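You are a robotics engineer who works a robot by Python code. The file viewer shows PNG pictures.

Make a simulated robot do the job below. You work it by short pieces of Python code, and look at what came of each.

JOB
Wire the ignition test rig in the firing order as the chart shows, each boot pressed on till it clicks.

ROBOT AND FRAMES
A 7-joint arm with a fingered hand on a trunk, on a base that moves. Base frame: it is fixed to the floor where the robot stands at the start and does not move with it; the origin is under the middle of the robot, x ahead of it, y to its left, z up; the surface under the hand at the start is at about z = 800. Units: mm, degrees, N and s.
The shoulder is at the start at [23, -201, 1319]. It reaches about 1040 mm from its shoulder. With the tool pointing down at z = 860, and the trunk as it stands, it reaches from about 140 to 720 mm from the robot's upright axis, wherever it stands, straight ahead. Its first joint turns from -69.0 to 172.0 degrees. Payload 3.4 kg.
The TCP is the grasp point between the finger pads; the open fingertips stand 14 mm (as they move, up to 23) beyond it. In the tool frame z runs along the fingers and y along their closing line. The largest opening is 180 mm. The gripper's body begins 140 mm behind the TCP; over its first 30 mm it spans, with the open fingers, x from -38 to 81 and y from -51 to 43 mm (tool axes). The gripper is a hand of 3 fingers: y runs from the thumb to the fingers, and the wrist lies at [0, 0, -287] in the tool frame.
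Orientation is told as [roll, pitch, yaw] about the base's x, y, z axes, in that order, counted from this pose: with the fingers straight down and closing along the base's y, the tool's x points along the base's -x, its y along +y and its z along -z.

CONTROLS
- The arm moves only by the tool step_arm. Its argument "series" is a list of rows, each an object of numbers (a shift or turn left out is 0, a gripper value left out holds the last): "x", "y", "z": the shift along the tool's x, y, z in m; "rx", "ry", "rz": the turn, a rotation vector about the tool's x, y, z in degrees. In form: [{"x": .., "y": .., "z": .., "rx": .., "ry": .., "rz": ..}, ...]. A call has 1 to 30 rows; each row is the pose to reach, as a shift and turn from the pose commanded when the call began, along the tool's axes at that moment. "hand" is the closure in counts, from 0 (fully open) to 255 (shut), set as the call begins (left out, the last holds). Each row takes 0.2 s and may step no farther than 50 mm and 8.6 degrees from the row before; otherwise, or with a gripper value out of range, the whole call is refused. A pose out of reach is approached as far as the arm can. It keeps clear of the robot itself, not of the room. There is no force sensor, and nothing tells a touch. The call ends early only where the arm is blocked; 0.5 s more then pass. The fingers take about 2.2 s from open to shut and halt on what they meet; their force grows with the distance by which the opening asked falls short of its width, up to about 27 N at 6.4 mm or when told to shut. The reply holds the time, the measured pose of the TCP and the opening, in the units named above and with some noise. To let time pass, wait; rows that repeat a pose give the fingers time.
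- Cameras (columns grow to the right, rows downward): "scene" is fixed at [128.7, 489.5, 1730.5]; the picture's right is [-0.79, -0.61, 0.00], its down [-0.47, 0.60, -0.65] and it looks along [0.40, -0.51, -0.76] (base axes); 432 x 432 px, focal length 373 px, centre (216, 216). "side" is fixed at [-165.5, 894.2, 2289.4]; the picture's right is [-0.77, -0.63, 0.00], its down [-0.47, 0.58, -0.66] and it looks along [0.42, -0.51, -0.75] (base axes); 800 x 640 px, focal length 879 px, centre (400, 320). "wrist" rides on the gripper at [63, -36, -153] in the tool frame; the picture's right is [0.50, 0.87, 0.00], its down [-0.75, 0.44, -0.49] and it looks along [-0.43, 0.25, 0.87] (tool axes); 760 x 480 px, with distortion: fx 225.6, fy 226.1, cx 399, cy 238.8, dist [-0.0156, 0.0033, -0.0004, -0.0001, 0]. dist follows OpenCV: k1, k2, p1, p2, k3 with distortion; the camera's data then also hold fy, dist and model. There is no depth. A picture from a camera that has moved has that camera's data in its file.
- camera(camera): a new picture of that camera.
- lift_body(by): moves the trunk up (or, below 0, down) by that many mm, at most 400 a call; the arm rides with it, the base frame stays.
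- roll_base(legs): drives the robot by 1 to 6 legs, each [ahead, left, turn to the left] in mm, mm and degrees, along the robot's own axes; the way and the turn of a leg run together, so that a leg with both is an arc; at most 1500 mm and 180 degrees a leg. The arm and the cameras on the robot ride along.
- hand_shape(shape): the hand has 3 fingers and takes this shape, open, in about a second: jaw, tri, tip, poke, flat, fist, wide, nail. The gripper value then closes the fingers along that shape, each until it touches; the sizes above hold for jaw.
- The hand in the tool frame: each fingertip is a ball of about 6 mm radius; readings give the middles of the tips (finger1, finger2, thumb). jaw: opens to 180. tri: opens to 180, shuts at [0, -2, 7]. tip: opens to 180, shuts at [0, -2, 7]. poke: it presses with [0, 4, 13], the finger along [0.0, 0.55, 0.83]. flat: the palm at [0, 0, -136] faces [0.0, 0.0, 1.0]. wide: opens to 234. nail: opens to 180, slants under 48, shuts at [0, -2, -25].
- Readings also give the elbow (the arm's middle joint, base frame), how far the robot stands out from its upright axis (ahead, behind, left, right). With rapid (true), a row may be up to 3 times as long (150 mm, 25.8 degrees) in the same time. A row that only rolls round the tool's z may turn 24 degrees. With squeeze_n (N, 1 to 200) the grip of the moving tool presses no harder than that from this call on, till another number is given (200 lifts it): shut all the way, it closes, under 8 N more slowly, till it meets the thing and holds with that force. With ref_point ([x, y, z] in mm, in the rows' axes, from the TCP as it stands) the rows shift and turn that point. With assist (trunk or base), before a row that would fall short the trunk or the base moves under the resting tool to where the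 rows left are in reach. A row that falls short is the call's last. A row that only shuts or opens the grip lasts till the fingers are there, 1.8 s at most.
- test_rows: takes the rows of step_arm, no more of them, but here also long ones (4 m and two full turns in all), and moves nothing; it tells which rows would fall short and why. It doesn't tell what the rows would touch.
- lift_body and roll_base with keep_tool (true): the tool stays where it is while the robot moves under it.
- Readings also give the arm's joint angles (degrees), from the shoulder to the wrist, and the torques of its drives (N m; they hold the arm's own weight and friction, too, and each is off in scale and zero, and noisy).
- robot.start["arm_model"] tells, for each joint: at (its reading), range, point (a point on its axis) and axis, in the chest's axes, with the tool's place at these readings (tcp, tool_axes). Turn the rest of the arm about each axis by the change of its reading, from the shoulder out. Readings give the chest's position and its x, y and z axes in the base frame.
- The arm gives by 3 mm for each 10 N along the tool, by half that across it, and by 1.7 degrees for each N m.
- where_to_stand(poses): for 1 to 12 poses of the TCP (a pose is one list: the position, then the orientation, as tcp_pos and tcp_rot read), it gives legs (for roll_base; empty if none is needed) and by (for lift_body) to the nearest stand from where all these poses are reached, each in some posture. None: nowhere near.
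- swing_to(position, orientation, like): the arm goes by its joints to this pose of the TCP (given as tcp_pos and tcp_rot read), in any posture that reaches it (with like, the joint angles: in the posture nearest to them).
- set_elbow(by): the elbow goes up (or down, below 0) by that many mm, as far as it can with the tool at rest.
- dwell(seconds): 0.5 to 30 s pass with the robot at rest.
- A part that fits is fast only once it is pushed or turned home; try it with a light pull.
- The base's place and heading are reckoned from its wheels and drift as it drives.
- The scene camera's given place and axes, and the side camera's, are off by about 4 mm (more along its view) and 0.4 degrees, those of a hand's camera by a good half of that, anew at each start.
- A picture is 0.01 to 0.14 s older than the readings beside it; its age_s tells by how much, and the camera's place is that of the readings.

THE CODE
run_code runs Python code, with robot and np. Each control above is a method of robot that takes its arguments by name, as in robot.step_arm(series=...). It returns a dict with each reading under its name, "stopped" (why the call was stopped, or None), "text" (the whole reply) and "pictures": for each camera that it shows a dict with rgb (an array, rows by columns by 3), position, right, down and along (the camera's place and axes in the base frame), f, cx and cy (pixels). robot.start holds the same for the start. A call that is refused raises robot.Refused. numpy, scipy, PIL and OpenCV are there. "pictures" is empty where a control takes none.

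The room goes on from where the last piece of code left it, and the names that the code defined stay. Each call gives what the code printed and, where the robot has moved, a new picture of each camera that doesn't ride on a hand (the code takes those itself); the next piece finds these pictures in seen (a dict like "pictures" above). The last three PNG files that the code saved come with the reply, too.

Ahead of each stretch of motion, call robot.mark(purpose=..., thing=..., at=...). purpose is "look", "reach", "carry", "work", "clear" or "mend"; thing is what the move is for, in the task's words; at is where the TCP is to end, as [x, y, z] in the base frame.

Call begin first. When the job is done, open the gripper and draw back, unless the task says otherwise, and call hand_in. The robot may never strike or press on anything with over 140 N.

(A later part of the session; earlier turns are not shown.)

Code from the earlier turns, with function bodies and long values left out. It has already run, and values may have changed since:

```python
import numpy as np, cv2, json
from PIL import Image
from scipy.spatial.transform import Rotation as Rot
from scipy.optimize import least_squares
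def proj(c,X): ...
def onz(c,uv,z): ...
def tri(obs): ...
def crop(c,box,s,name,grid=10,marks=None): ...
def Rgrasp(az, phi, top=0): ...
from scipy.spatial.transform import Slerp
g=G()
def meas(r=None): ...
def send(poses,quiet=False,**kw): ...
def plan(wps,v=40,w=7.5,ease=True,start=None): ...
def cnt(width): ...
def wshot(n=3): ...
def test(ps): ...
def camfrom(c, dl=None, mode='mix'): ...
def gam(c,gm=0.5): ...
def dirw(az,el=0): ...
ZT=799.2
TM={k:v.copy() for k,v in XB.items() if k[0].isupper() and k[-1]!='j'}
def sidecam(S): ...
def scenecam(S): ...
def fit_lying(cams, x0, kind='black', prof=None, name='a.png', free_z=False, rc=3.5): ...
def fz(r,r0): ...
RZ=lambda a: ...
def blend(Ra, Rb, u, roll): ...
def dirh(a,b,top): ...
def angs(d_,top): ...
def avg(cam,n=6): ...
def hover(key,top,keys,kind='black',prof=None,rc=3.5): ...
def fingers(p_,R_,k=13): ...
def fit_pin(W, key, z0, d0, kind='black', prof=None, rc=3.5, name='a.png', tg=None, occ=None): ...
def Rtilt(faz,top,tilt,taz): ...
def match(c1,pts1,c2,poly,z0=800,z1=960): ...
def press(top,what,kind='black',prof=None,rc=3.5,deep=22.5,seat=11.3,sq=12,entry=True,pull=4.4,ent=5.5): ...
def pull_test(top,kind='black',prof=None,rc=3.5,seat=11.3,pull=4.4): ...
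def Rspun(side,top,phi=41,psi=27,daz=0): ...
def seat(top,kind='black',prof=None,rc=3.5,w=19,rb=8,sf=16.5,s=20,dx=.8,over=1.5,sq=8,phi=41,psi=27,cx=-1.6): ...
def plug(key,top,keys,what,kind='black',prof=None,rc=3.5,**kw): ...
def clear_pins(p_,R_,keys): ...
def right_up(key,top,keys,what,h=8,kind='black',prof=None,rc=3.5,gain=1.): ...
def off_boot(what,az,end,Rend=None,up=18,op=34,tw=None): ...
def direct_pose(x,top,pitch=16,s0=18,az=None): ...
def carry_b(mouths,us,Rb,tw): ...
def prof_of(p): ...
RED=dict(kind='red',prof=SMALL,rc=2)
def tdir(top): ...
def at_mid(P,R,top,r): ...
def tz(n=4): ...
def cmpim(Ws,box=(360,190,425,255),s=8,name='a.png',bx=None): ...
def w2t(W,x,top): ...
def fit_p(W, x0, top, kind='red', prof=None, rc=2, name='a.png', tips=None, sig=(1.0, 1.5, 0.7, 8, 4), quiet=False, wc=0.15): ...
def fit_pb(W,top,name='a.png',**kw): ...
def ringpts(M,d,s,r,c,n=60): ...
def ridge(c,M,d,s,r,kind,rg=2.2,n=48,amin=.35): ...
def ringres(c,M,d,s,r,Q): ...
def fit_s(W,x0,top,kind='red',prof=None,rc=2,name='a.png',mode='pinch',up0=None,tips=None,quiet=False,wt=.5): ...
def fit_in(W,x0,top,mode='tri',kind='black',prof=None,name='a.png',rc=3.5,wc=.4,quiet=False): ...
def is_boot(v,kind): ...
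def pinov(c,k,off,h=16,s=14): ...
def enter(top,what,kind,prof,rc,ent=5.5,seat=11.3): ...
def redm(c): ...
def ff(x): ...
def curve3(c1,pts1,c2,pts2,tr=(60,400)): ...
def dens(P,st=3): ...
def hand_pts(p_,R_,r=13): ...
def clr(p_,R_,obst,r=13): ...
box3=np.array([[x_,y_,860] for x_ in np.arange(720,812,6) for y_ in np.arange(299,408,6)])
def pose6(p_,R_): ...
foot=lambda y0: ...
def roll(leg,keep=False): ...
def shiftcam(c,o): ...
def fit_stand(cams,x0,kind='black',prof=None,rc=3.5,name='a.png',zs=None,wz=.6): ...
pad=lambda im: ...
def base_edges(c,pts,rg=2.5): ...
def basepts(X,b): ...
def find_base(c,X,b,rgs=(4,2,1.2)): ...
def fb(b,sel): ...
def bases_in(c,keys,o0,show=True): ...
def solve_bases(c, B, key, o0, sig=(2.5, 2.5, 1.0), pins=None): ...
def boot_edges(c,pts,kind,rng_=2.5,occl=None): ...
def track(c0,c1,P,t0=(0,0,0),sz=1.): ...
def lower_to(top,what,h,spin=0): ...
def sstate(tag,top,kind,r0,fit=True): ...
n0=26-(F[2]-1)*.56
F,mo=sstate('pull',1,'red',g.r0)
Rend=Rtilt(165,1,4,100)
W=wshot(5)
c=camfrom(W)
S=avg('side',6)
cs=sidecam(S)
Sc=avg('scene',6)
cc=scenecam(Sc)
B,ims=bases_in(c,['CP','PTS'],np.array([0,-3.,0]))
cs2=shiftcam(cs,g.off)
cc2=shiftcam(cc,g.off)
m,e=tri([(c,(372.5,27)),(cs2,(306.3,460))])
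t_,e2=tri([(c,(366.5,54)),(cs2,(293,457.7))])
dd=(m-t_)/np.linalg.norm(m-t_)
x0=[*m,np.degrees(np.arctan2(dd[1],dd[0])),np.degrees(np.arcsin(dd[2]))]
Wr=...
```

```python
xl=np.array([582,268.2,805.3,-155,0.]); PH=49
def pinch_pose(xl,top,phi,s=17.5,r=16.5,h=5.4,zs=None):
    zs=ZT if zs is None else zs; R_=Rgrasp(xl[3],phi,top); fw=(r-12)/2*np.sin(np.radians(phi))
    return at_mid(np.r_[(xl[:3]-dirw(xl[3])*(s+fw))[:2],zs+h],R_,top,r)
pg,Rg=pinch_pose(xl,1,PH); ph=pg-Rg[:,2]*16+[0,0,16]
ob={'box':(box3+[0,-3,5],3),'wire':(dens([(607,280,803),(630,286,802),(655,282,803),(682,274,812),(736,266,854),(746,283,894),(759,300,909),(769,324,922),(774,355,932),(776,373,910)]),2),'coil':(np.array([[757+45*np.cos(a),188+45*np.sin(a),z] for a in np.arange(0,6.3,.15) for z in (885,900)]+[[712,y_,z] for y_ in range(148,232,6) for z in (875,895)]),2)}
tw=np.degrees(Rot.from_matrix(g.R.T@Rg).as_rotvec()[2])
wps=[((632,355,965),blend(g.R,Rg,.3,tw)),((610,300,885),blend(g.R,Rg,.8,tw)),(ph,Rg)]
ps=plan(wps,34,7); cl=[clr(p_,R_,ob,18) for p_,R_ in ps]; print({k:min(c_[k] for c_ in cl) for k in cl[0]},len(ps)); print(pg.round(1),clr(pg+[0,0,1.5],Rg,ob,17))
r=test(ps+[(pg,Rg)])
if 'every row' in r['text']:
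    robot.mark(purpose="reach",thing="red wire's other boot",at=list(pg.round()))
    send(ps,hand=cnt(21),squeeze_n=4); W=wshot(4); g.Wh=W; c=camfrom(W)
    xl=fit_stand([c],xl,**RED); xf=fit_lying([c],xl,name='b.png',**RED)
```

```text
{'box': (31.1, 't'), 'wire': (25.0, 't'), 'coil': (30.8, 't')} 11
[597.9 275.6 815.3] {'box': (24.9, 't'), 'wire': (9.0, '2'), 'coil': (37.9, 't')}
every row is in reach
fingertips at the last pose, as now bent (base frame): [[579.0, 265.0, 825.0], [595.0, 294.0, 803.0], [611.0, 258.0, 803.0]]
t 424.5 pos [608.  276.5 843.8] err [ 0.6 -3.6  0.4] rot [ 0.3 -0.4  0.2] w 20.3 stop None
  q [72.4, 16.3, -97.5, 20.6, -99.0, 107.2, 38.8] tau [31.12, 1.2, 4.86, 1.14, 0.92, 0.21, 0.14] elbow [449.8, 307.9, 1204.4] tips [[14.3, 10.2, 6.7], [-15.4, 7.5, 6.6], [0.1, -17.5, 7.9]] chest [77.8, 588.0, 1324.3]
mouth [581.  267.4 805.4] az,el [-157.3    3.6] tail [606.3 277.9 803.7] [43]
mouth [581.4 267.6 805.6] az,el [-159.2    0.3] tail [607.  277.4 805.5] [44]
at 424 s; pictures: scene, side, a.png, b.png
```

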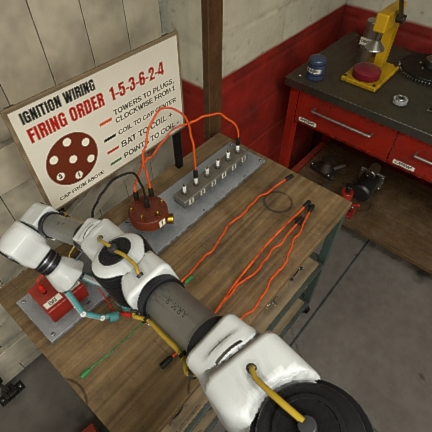

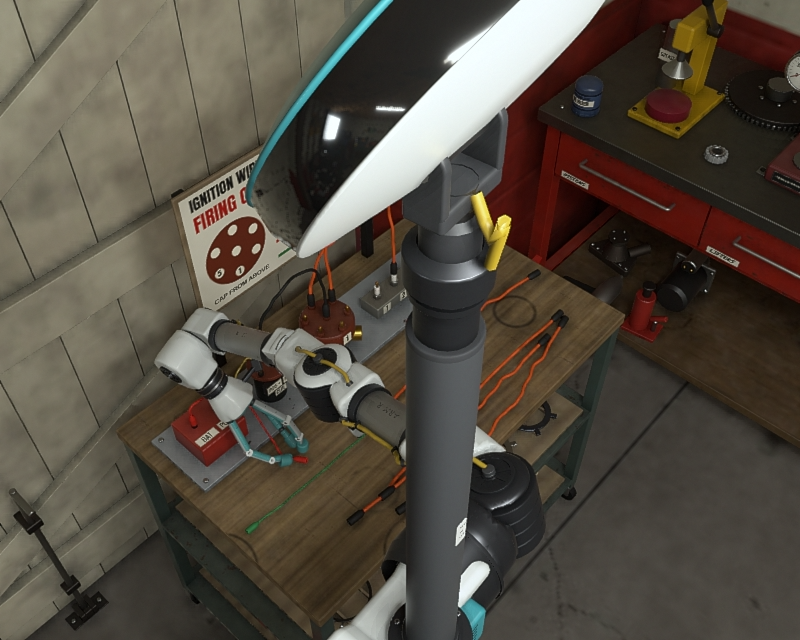

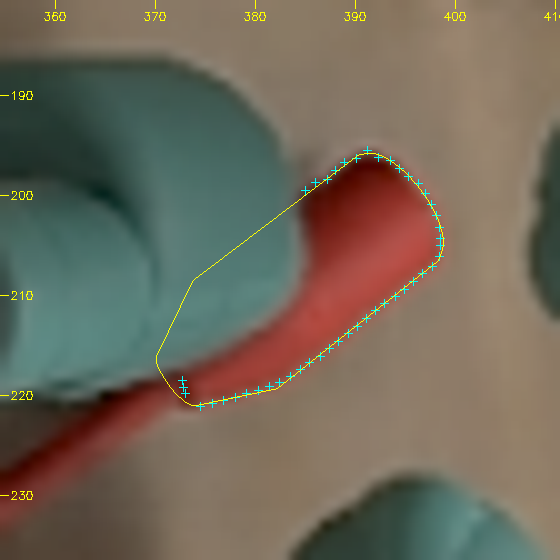

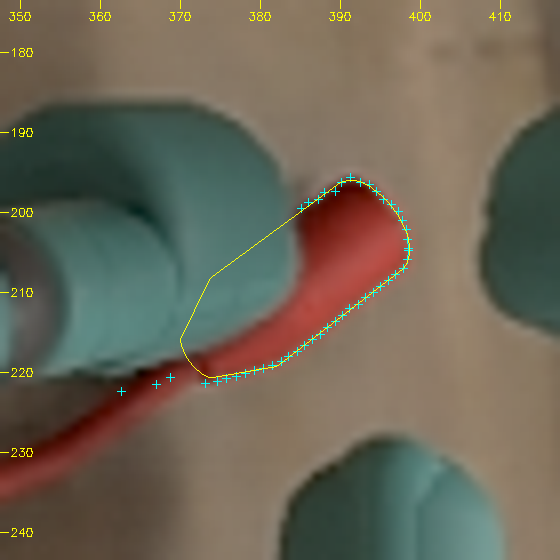

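```python
g.p=g.p+[.4,-2.3,0]; W['cp']=g.p.copy(); c=camfrom(W); xl=fit_lying([c],xf,name=None,**RED); xl[3]=-158; xl[4]=0
def pinch_down(xl,top,phi,KW,s=17.5,h=5.6):
    pg,Rg=pinch_pose(xl,top,phi,s,h=h); Sf=Slerp([0,1],Rot.from_matrix([g.R,Rg])); d0=g.p-pg; r0=g.last
    send([(pg+d0*[a**1.6,a**1.6,a],Sf(1-a*a).as_matrix()) for a in (.72,.42,.18,.06,0)],quiet=True); F=fz(g.last,r0); W=wshot(3); c=camfrom(W); g.Wo=W
    x=fit_lying([c],xl,name='a.png',**KW); b=w2t(W,x,top); M_,d_=b[:3],dirh(b[3],b[4],top); tp=np.array(g.last['fingertips']); la=RZ(120*top)@np.array([1.,0,0]); up=np.cross(d_,la); up*=np.sign(up@tdir(top))/np.linalg.norm(up)
    print('F',F.round(1),'err',(W['tp']-W['cp']).round(1),'in tool',b.round(1),'tips: s',(-(tp-M_)@d_).round(1),'side',((tp-M_)@np.cross(up,d_)).round(1),'up',((tp-M_)@up).round(1)); return x
xw=pinch_down(xl,1,PH,RED)
```

```text
mouth [581.6 266.5 805.6] az,el [-159.3    0.2] tail [607.2 276.2 805.5] [44]
mouth [581.3 267.  805.9] az,el [-160.5    0.1] tail [607.2 276.2 805.9] [53]
F [ 2.3 -0.4  6. ] err [0.5 0.6 2.7] in tool [ 5.4  3.6 20.  49.3  2.5] tips: s [ 0.3 18.7 19.3] side [ -1.3 -15.8  13.3] up [17.3  0.6  0.7]
at 426 s; pictures: scene, side, a.png
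```

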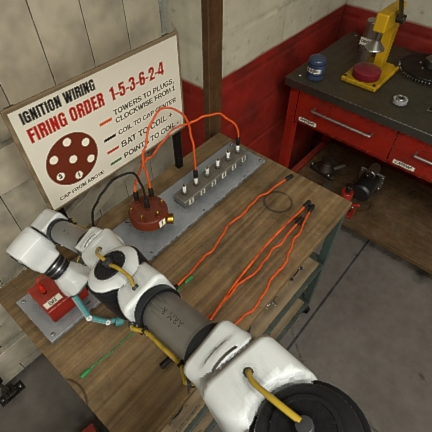

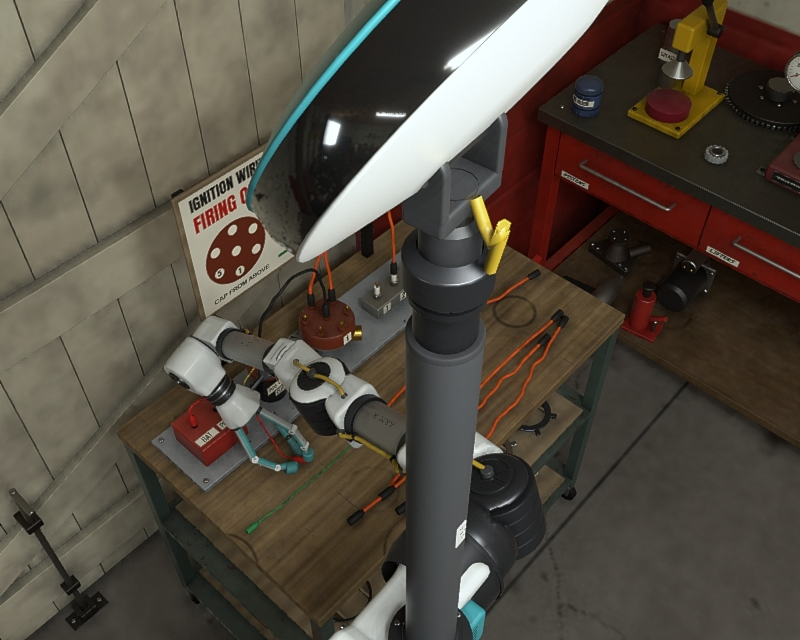

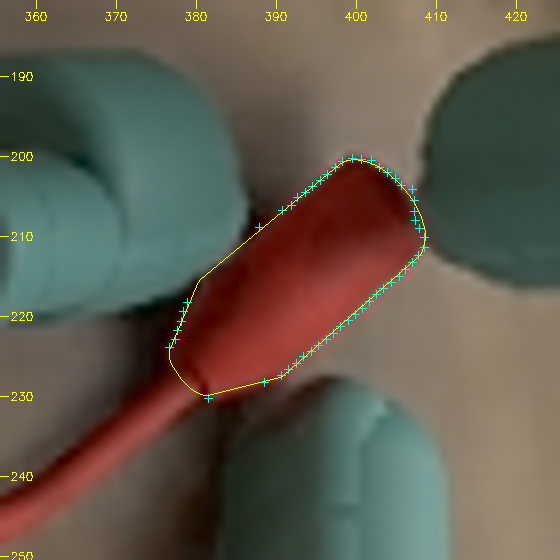

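```python
def pinch_close(xw,top,KW,what,at,w=12.5,dz=.9):
    p0=g.p.copy(); R_=g.R.copy()
    send([(p0+[0,0,z],R_) for z in (.5,.3,-dz*.4,-dz,-dz)],hand=cnt(w),squeeze_n=4,quiet=True)
    W=wshot(3); g.Wp=W; x=fit_lying([camfrom(W)],xw,name=None,**KW); g.b0=w2t(W,x,top); print('b0',g.b0.round(1),g.last['fingertips'],g.last['gripper_width'])
    g.mode='pinch'; g.up0=1.5; i1=fit_s(W,g.b0,top,KW['kind'],up0=g.up0,name=None)
    robot.mark(purpose="carry",thing=what,at=at); p0=g.p.copy(); m=R_[:,2]*[1,1,0]; m/=np.linalg.norm(m); az=np.degrees(np.arctan2(m[1],m[0])); ph=np.degrees(np.arcsin(-R_[2,2]))
    send([(p0-m*dy+[0,0,z],Rgrasp(az,ph+dp,top)) for dy,z,dp in ((0,3,0),(0,7,0),(1,16,2),(3,29,6),(6,42,11))],quiet=True)
    W=wshot(3); g.W1=W; i2=fit_s(W,g.b0,top,KW['kind'],up0=g.up0,name=None); print(g.last['fingertips'],g.last['gripper_width']); Image.fromarray(np.hstack([i1,i2])).save('a.png')
pinch_close(xw,1,RED,"red wire's boot to coil +",[735,220,970])
```

```text
mouth [582.  264.7 805.2] az,el [-153.2   -0. ] tail [606.5 277.1 805.2] [28]
b0 [ 6.9  2.1 20.6 49.1 -4.6] [[7.2, 4.0, 4.7], [-9.3, 5.8, 6.3], [-0.8, -12.5, 5.8]] 15.1
M [ 7.16  2.06 19.83] p,y [49.2 -4.1] sd [0.5 0.1 0.7 2.  0.8] n 29 6 6 rms 0.24 s [ 9.2 19.  19.2] dist [12.2 10.4 10.1] up [12.1  2.2  1.4]
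M [ 4.53 -0.97 20.06] p,y [46.  -9.4] sd [ 5.1  0.4  2.5 18.1  9.6] n 9 1 0 rms 0.29 s [ 5.8 16.9 13.9] dist [14.8 10.9 10.1] up [14.7  2.8  2.7]
[[8.6, 4.6, 5.7], [-9.7, 6.0, 7.7], [0.3, -11.9, 7.5]] 11.4
at 431 s; pictures: scene, side, a.png
```

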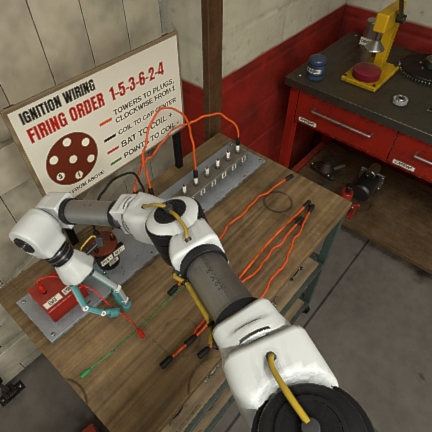

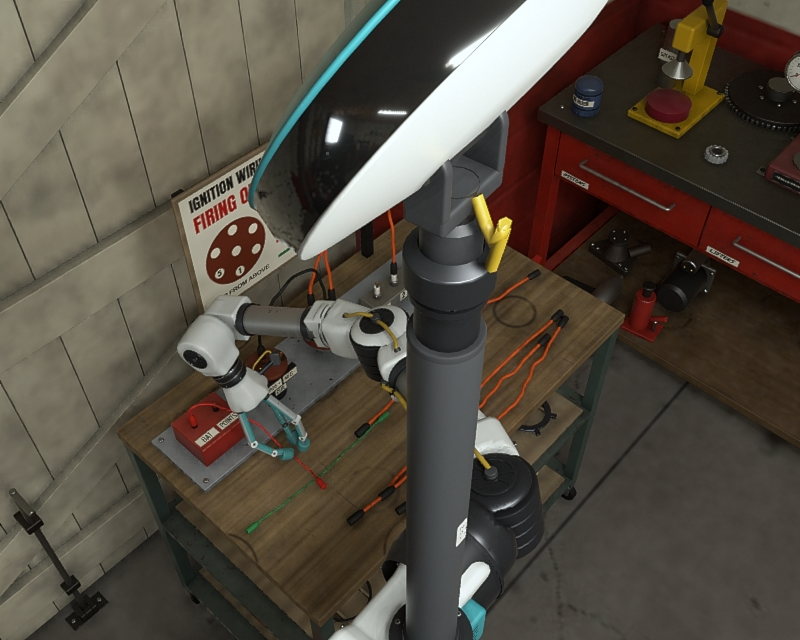

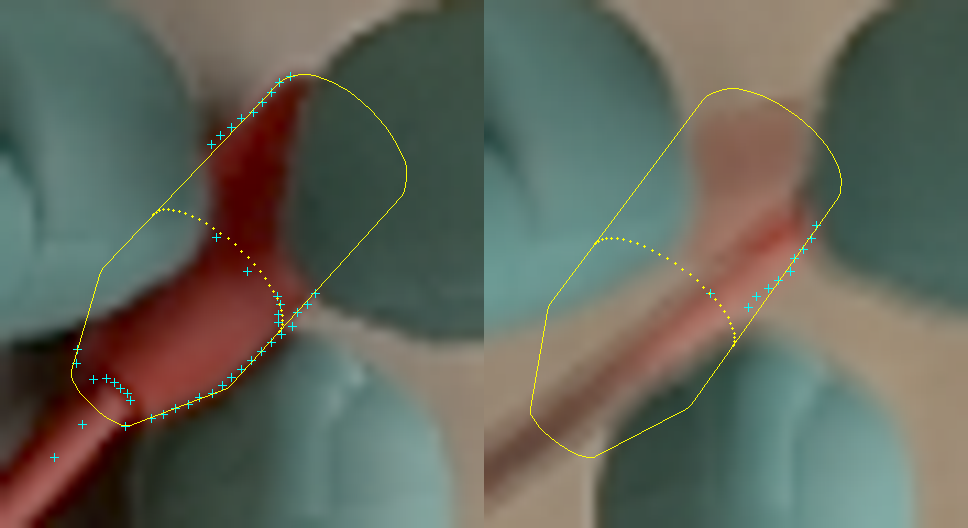

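```python
W=wshot(5); c=camfrom(W); S=avg('side',6); cs=sidecam(S); Sc=avg('scene',6); cc=scenecam(Sc); g.W8=W
crop(gam(c,.7),(200,80,560,330),4,'a.png',grid=20); crop(gam(cs,.7),(180,380,350,510),8,'b.png',grid=20);
```

```text
at 431 s; pictures: a.png, b.png
```

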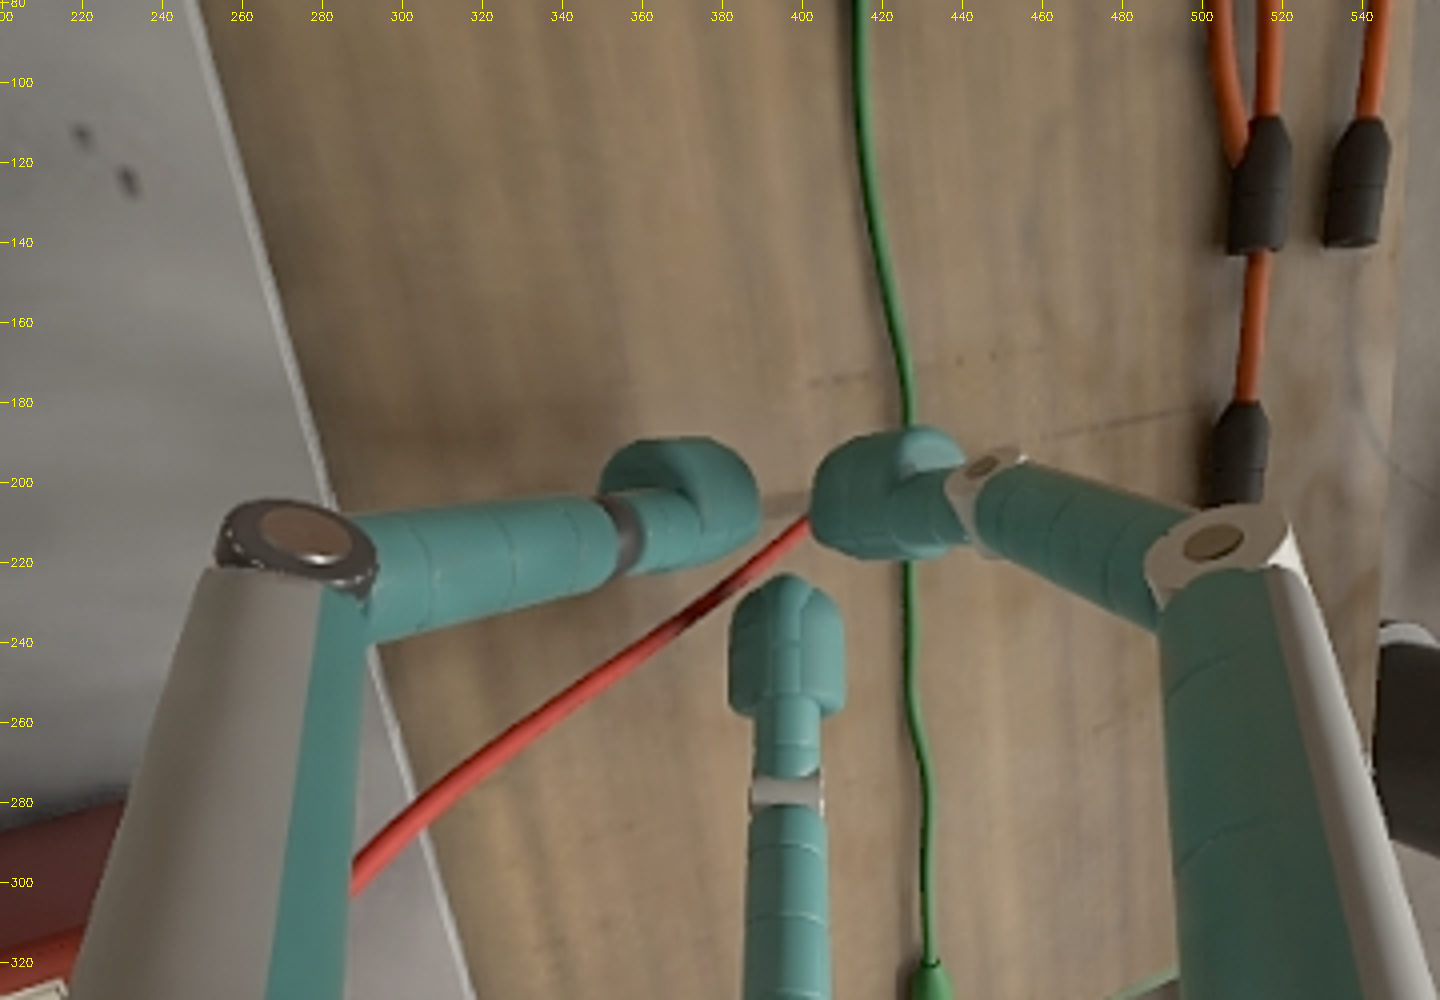

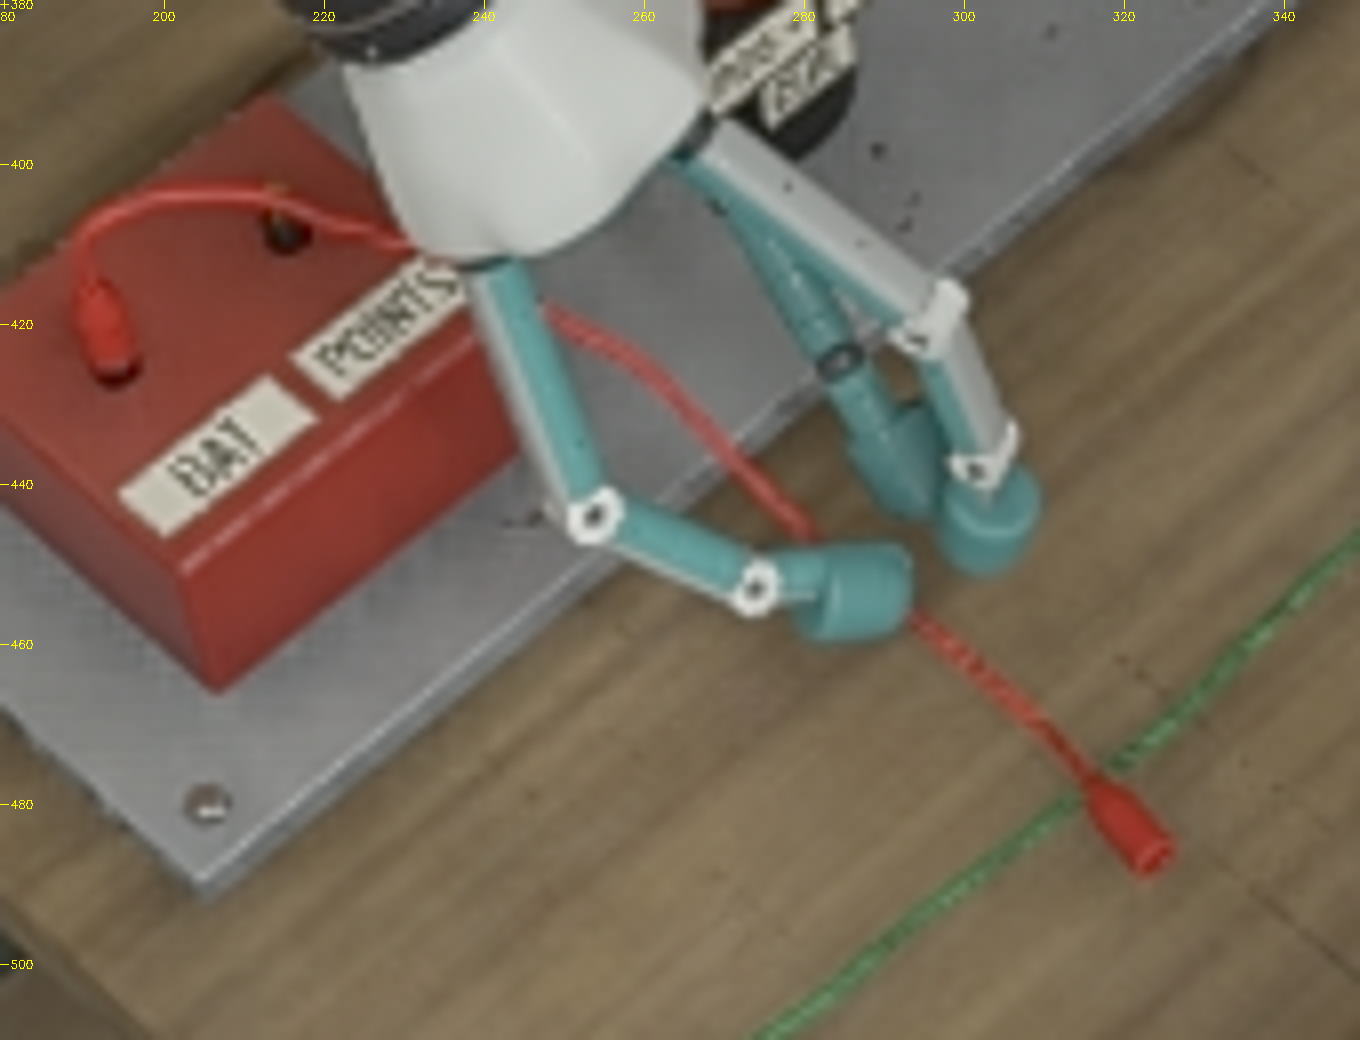

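```python
g.off=np.array([.3,-3.3,0]); cs2=shiftcam(cs,g.off); cc2=shiftcam(cc,g.off)
Image.fromarray(np.hstack([crop(gam(cs,.7),(295,455,345,505),14,None),crop(gam(cc,.7),(120,312,155,347),20,None)])).save('b.png')
Wr=curve3(c,[(401,210),(385,223),(365,239),(340,257),(315,277),(292,298)],cs2,[(316,477),(308,469),(300,461),(290,452),(281,445),(270,435),(260,425),(248,418),(232,411),(215,405)],(150,350)); print(Wr.round(1))
for z in (805,812,820): print(z,onz(cs2,(323.5,486.5),z).round(1),onz(cs2,(316.3,477.5),z).round(1))
```

```text
[[575.9 279.4 810.9   0.1]
 [600.  283.1 825.8   0.1]
 [624.4 286.6 841.2   0.1]
 [647.8 289.5 854.    0.1]
 [667.1 292.4 866.1   0. ]
 [682.6 297.9 871.3   2. ]]
805 [515.7 289.  805. ] [540.3 283.  805. ]
812 [512.5 291.8 812. ] [536.9 285.9 812. ]
820 [508.8 295.1 820. ] [533.1 289.1 820. ]
at 431 s; pictures: b.png
```

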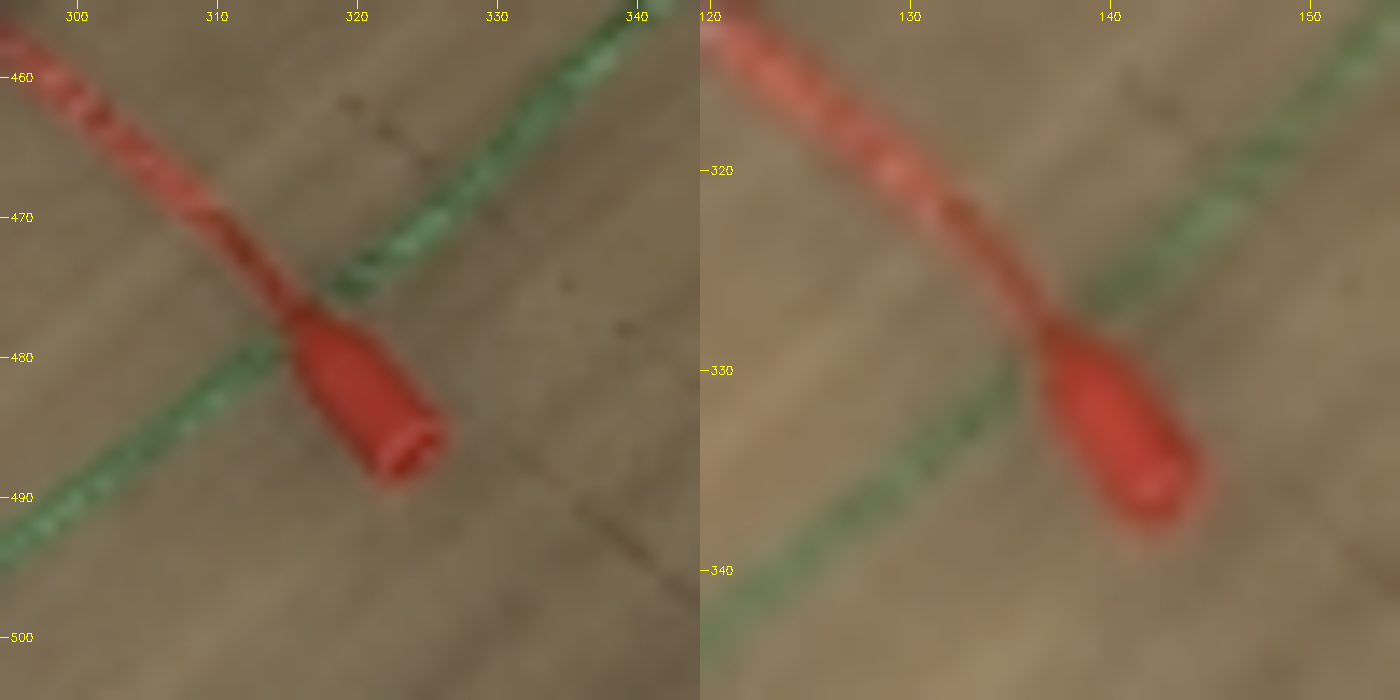

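```python
Pw=np.array([577.5,279.7,811.8]); dw=dirw(187,-27); Rg=Rgrasp(186,54,1); pg=Pw-[0,0,.3]-Rg[:,2]*7
Sf=Slerp([0,1],Rot.from_matrix([g.R,Rg])); d0=g.p-pg
ps=[(pg+[0,0,.8]+d0*[a**1.7,a**1.7,a],Sf(1-a*a).as_matrix()) for a in (.8,.55,.32,.14,.04,0)]
ob['wire']=(dens(np.vstack([[540,283,805],[560,280,805],Wr[:,:3],[730,312,900],[765,345,925]])),2); print([clr(p_,R_,ob,15)['wire'] for p_,R_ in ps],clr(*ps[-1],ob,15))
r=test(ps); robot.mark(purpose="mend",thing="red wire by its loose boot",at=list(pg.round())); r0=g.last
send(ps,hand=cnt(18),quiet=True); print(fz(g.last,r0).round(1)); W=wshot(4); c=camfrom(W); S=avg('side',6); cs=sidecam(S); cs2=shiftcam(cs,g.off); print((W['tp']-W['cp']).round(1)); g.W9=W
pm,Rm=meas(); Wt=pm+np.array(g.last['fingertips'])@Rm.T; print(Wt.round(1))
a=crop(gam(c,.7),(350,160,470,260),7,None,marks=proj(c,[Pw,*Wt])); b=crop(gam(cs,.7),(275,440,335,495),13,None,marks=proj(cs2,[Pw,*Wt])); Image.fromarray(np.hstack([a,b[:700]])).save('a.png')
```

```text
[(7.6, '2'), (4.9, '2'), (3.9, '2'), (4.8, '2'), (5.9, '2'), (5.3, '1')] {'box': (46.6, 'p'), 'wire': (5.3, '1'), 'coil': (40.1, 't')}
every row is in reach
fingertips at the last pose, as now bent (base frame): [[569.0, 280.0, 819.0], [582.0, 292.0, 809.0], [585.0, 270.0, 809.0]]
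[1.3 0.9 2.4]
[0.5 0.5 0.9]
[[565.7 279.  822. ]
 [583.1 294.  808.9]
 [585.4 267.8 809.1]]
at 432 s; pictures: scene, side, a.png
```

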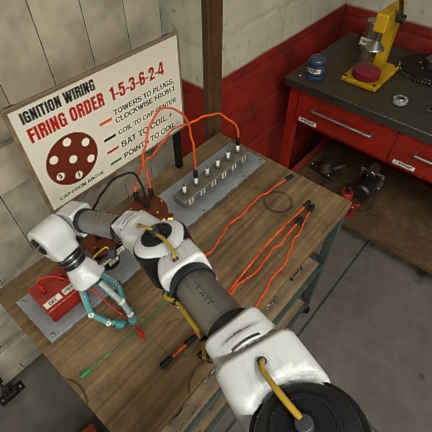

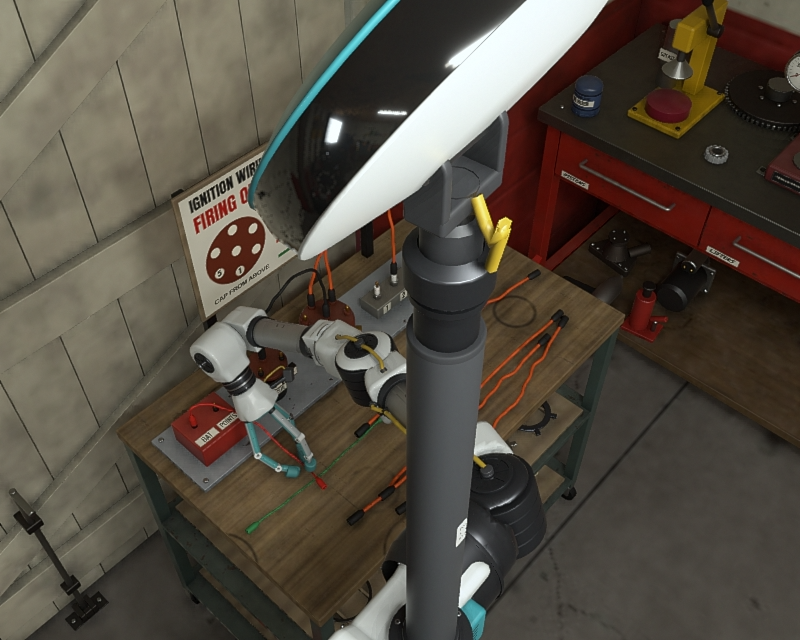

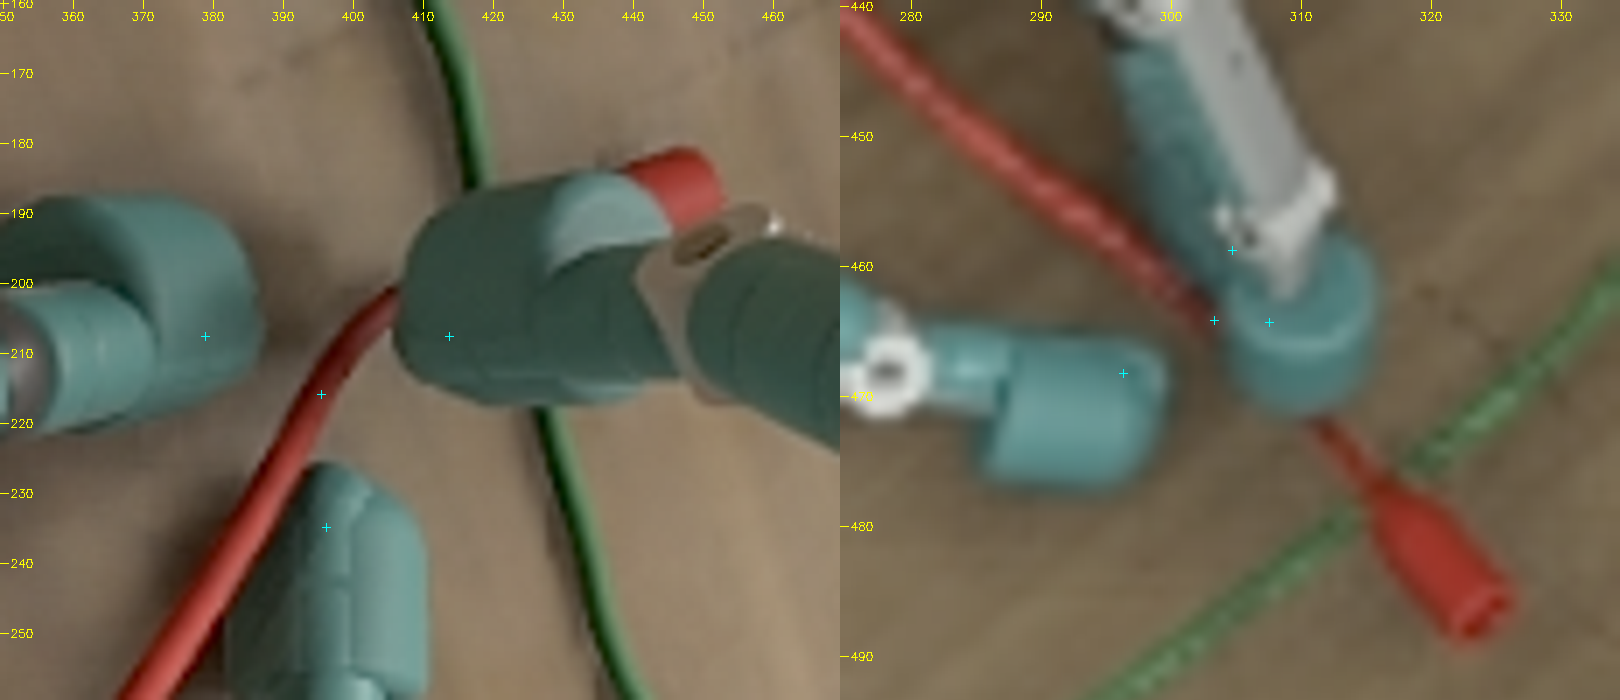

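```python
p0=g.p.copy()
send([(p0-[0,0,z],Rg) for z in (.5,1,1.5,1.5)],hand=255,squeeze_n=8,quiet=True); print(g.last['fingertips'],g.last['gripper_width'])
robot.mark(purpose="carry",thing="red wire's boot to coil +",at=[742,218,1010])
send([(p0+[.25*z,0,z],Rgrasp(186,54+z*.25,1)) for z in (4,14,30,50,66)],quiet=True)
W=wshot(2); c=camfrom(W); S=avg('side',2); cs=sidecam(S); cs2=shiftcam(cs,g.off); print(g.last['fingertips'],g.last['gripper_width'])
q=proj(cs2,g.p); a=crop(gam(c,.7),(350,140,480,260),6,None); b=crop(gam(cs,.7),(q[0]-25,q[1]-15,q[0]+35,q[1]+45),12,None); Image.fromarray(np.hstack([a,b])).save('a.png')
```

```text
[[6.5, 5.0, 9.5], [-6.1, 4.7, 9.2], [0.1, -6.0, 9.0]] 0.0
[[6.5, 5.0, 9.5], [-6.2, 3.9, 8.9], [0.1, -6.0, 9.0]] 0.0
at 436 s; pictures: scene, side, a.png
```

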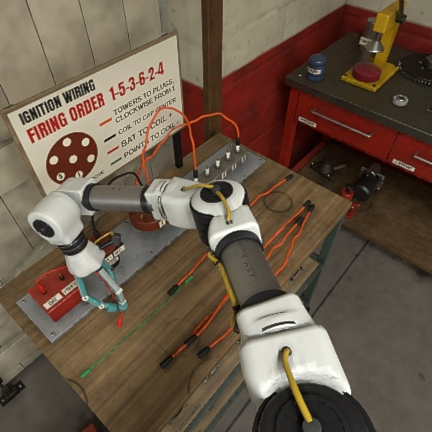

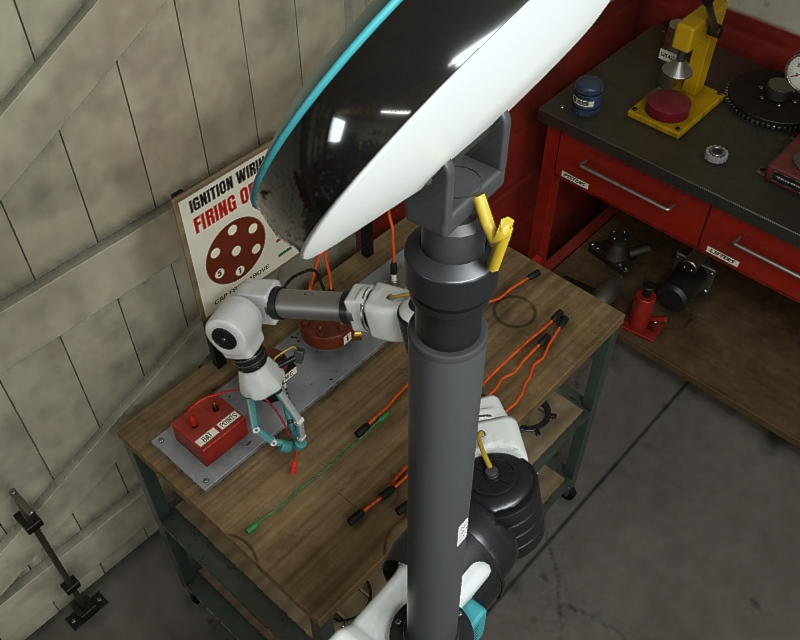

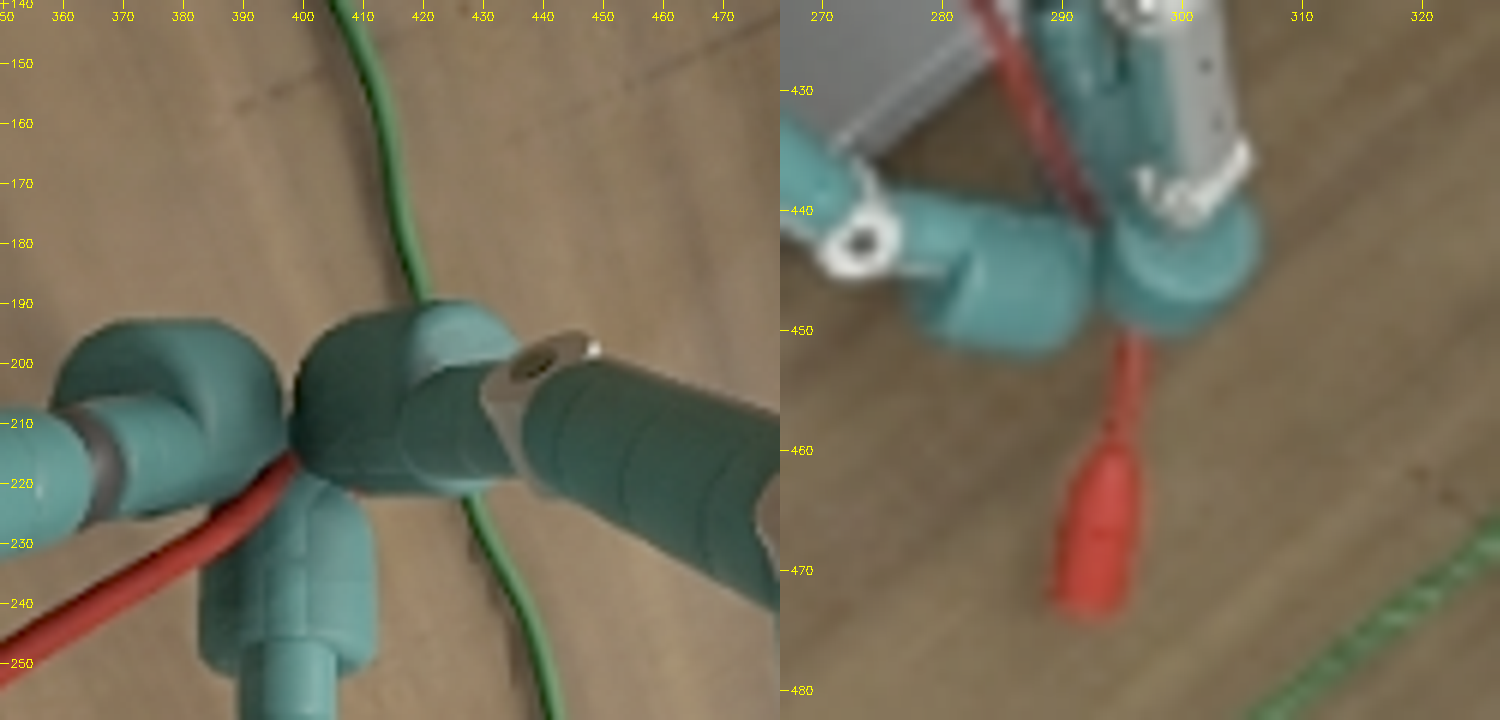

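```python
W=wshot(4); c=camfrom(W); S=avg('side',8); cs=sidecam(S); Sc=avg('scene',8); cc=scenecam(Sc); cs2=shiftcam(cs,g.off); cc2=shiftcam(cc,g.off)
pm,Rm=meas(); Wt=pm+np.array(g.last['fingertips'])@Rm.T; C0=Wt.mean(0); print(C0.round(1))
q=proj(cs2,C0); q2=proj(cc2,C0)
a=crop(gam(cs,.7),(q[0]-20,q[1]-15,q[0]+20,q[1]+35),16,None,marks=proj(cs2,Wt),grid=5); b=crop(gam(cc,.7),(q2[0]-20,q2[1]-15,q2[0]+20,q2[1]+35),16,None,marks=proj(cc2,Wt),grid=5); Image.fromarray(np.hstack([a,b])).save('a.png')
crop(gam(c,.6),(380,150,520,260),8,'b.png');
```

```text
[595.6 281.8 876.1]
at 436 s; pictures: a.png, b.png
```

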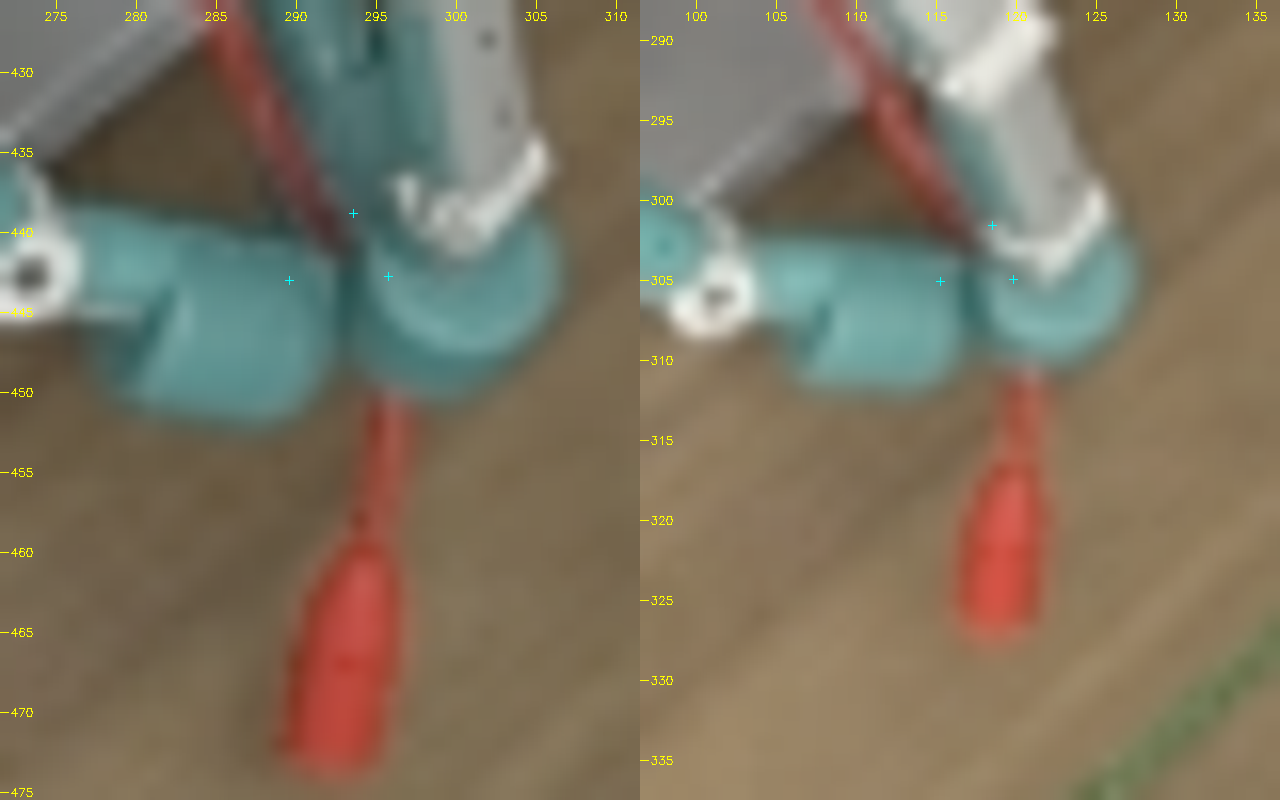

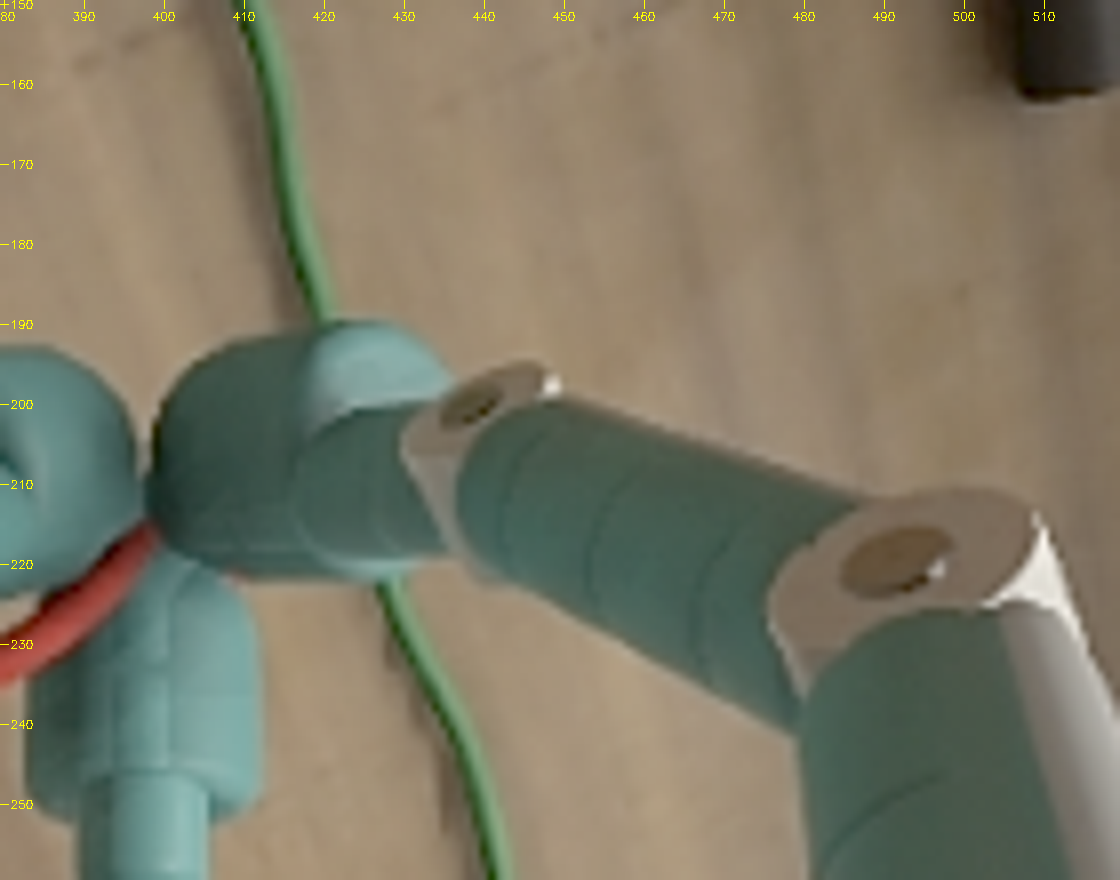

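```python
def ff(v,lw):
    M,d=v[:3],dirw(v[3],v[4]); T=M-d*27.4; o=np.r_[v[5:7],0]
    return np.r_[(proj(cs2,T+o)-[294.3,459])/.3,(proj(cs2,M+o)-[292.1,473])/.3,(proj(cc2,T+o)-[119.7,316.3])/.3,(proj(cc2,M+o)-[118.7,326.4])/.3,(np.linalg.norm(T-C0)-lw)/1.5,v[5:7]/1.5]
for lw in (33,37):
  for el0 in (-10,-60):
    s_=least_squares(ff,[570,310,830,150,el0,0,0],args=(lw,)); v=s_.x; M,d=v[:3],dirw(v[3],v[4]); print(v.round(1),round(s_.cost,1),'wrist px',proj(c,M).round(),proj(c,M-d*27.4).round(),'tool',(Rm.T@(M-pm)).round(1),np.round(angs(Rm.T@d,1)))
print(tri([(cs2,(292.1,473)),(cc2,(118.7,326.4))]),tri([(cs2,(294.3,459)),(cc2,(119.7,316.3))]))
```

```text
[574.6 312.  826.  116.3 -46.8  -0.8   0.9] 4.0 wrist px [413. 221.] [406. 215.] tool [-15.9  29.1  62.2] [-1. 40.]
[574.6 312.  826.  116.3 -46.8  -0.8   0.9] 4.0 wrist px [413. 221.] [406. 215.] tool [-15.9  29.1  62.2] [-1. 40.]
[575.7 311.6 822.6 116.5 -46.1  -0.3   0.3] 1.3 wrist px [411. 220.] [403. 214.] tool [-17.5  27.6  65.1] [-1. 41.]
[575.7 311.6 822.6 116.5 -46.1  -0.3   0.3] 1.3 wrist px [411. 220.] [403. 214.] tool [-17.5  27.6  65.1] [-1. 41.]
(array([578.17930645, 310.2801089 , 817.11374742]), [array([-0.1, -0.1]), array([0.1, 0.1])]) (array([583.80486244, 294.95558056, 842.81195816]), [array([-0.1, -0.1]), array([0.1, 0.1])])
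at 436 s; pictures: none, as the robot has not moved
```

```python
Bt=TM['BAT']+g.offB+[0,0,16]; R2=Rgrasp(198,48,1); Cn=np.array([496,267,874.]); print(np.linalg.norm(Cn-Bt))
Sf=Slerp([0,1],Rot.from_matrix([g.R,R2])); C1=g.p+g.R[:,2]*8
ps=[(C1+(Cn-C1)*u-Sf(min(1,u*1.6)).as_matrix()[:,2]*8,Sf(min(1,u*1.6)).as_matrix()) for u in (.12,.3,.48,.63,.75,.85,.93,1)]
test(ps); robot.mark(purpose="mend",thing="red wire's loose boot",at=list(ps[-1][0].round()))
send(ps,hand=247,squeeze_n=3,quiet=True); print(g.last['fingertips'],g.last['gripper_width'])
W=wshot(2); c=camfrom(W); S=avg('side',2); cs=sidecam(S); cs2=shiftcam(cs,g.off)
q=proj(cs2,g.p); a=crop(gam(c,.7),(350,150,470,270),6,None); b=crop(gam(cs,.7),(q[0]-30,q[1]-25,q[0]+30,q[1]+35),12,None); Image.fromarray(np.hstack([a,b])).save('a.png')
```

```text
301.13267277574937
every row is in reach
fingertips at the last pose, as now bent (base frame): [[490.0, 267.0, 878.0], [497.0, 275.0, 872.0], [500.0, 263.0, 871.0]]
[[7.3, 5.0, 7.6], [-8.7, 5.1, 7.4], [-0.2, -10.4, 6.8]] 6.9
at 438 s; pictures: scene, side, a.png
```

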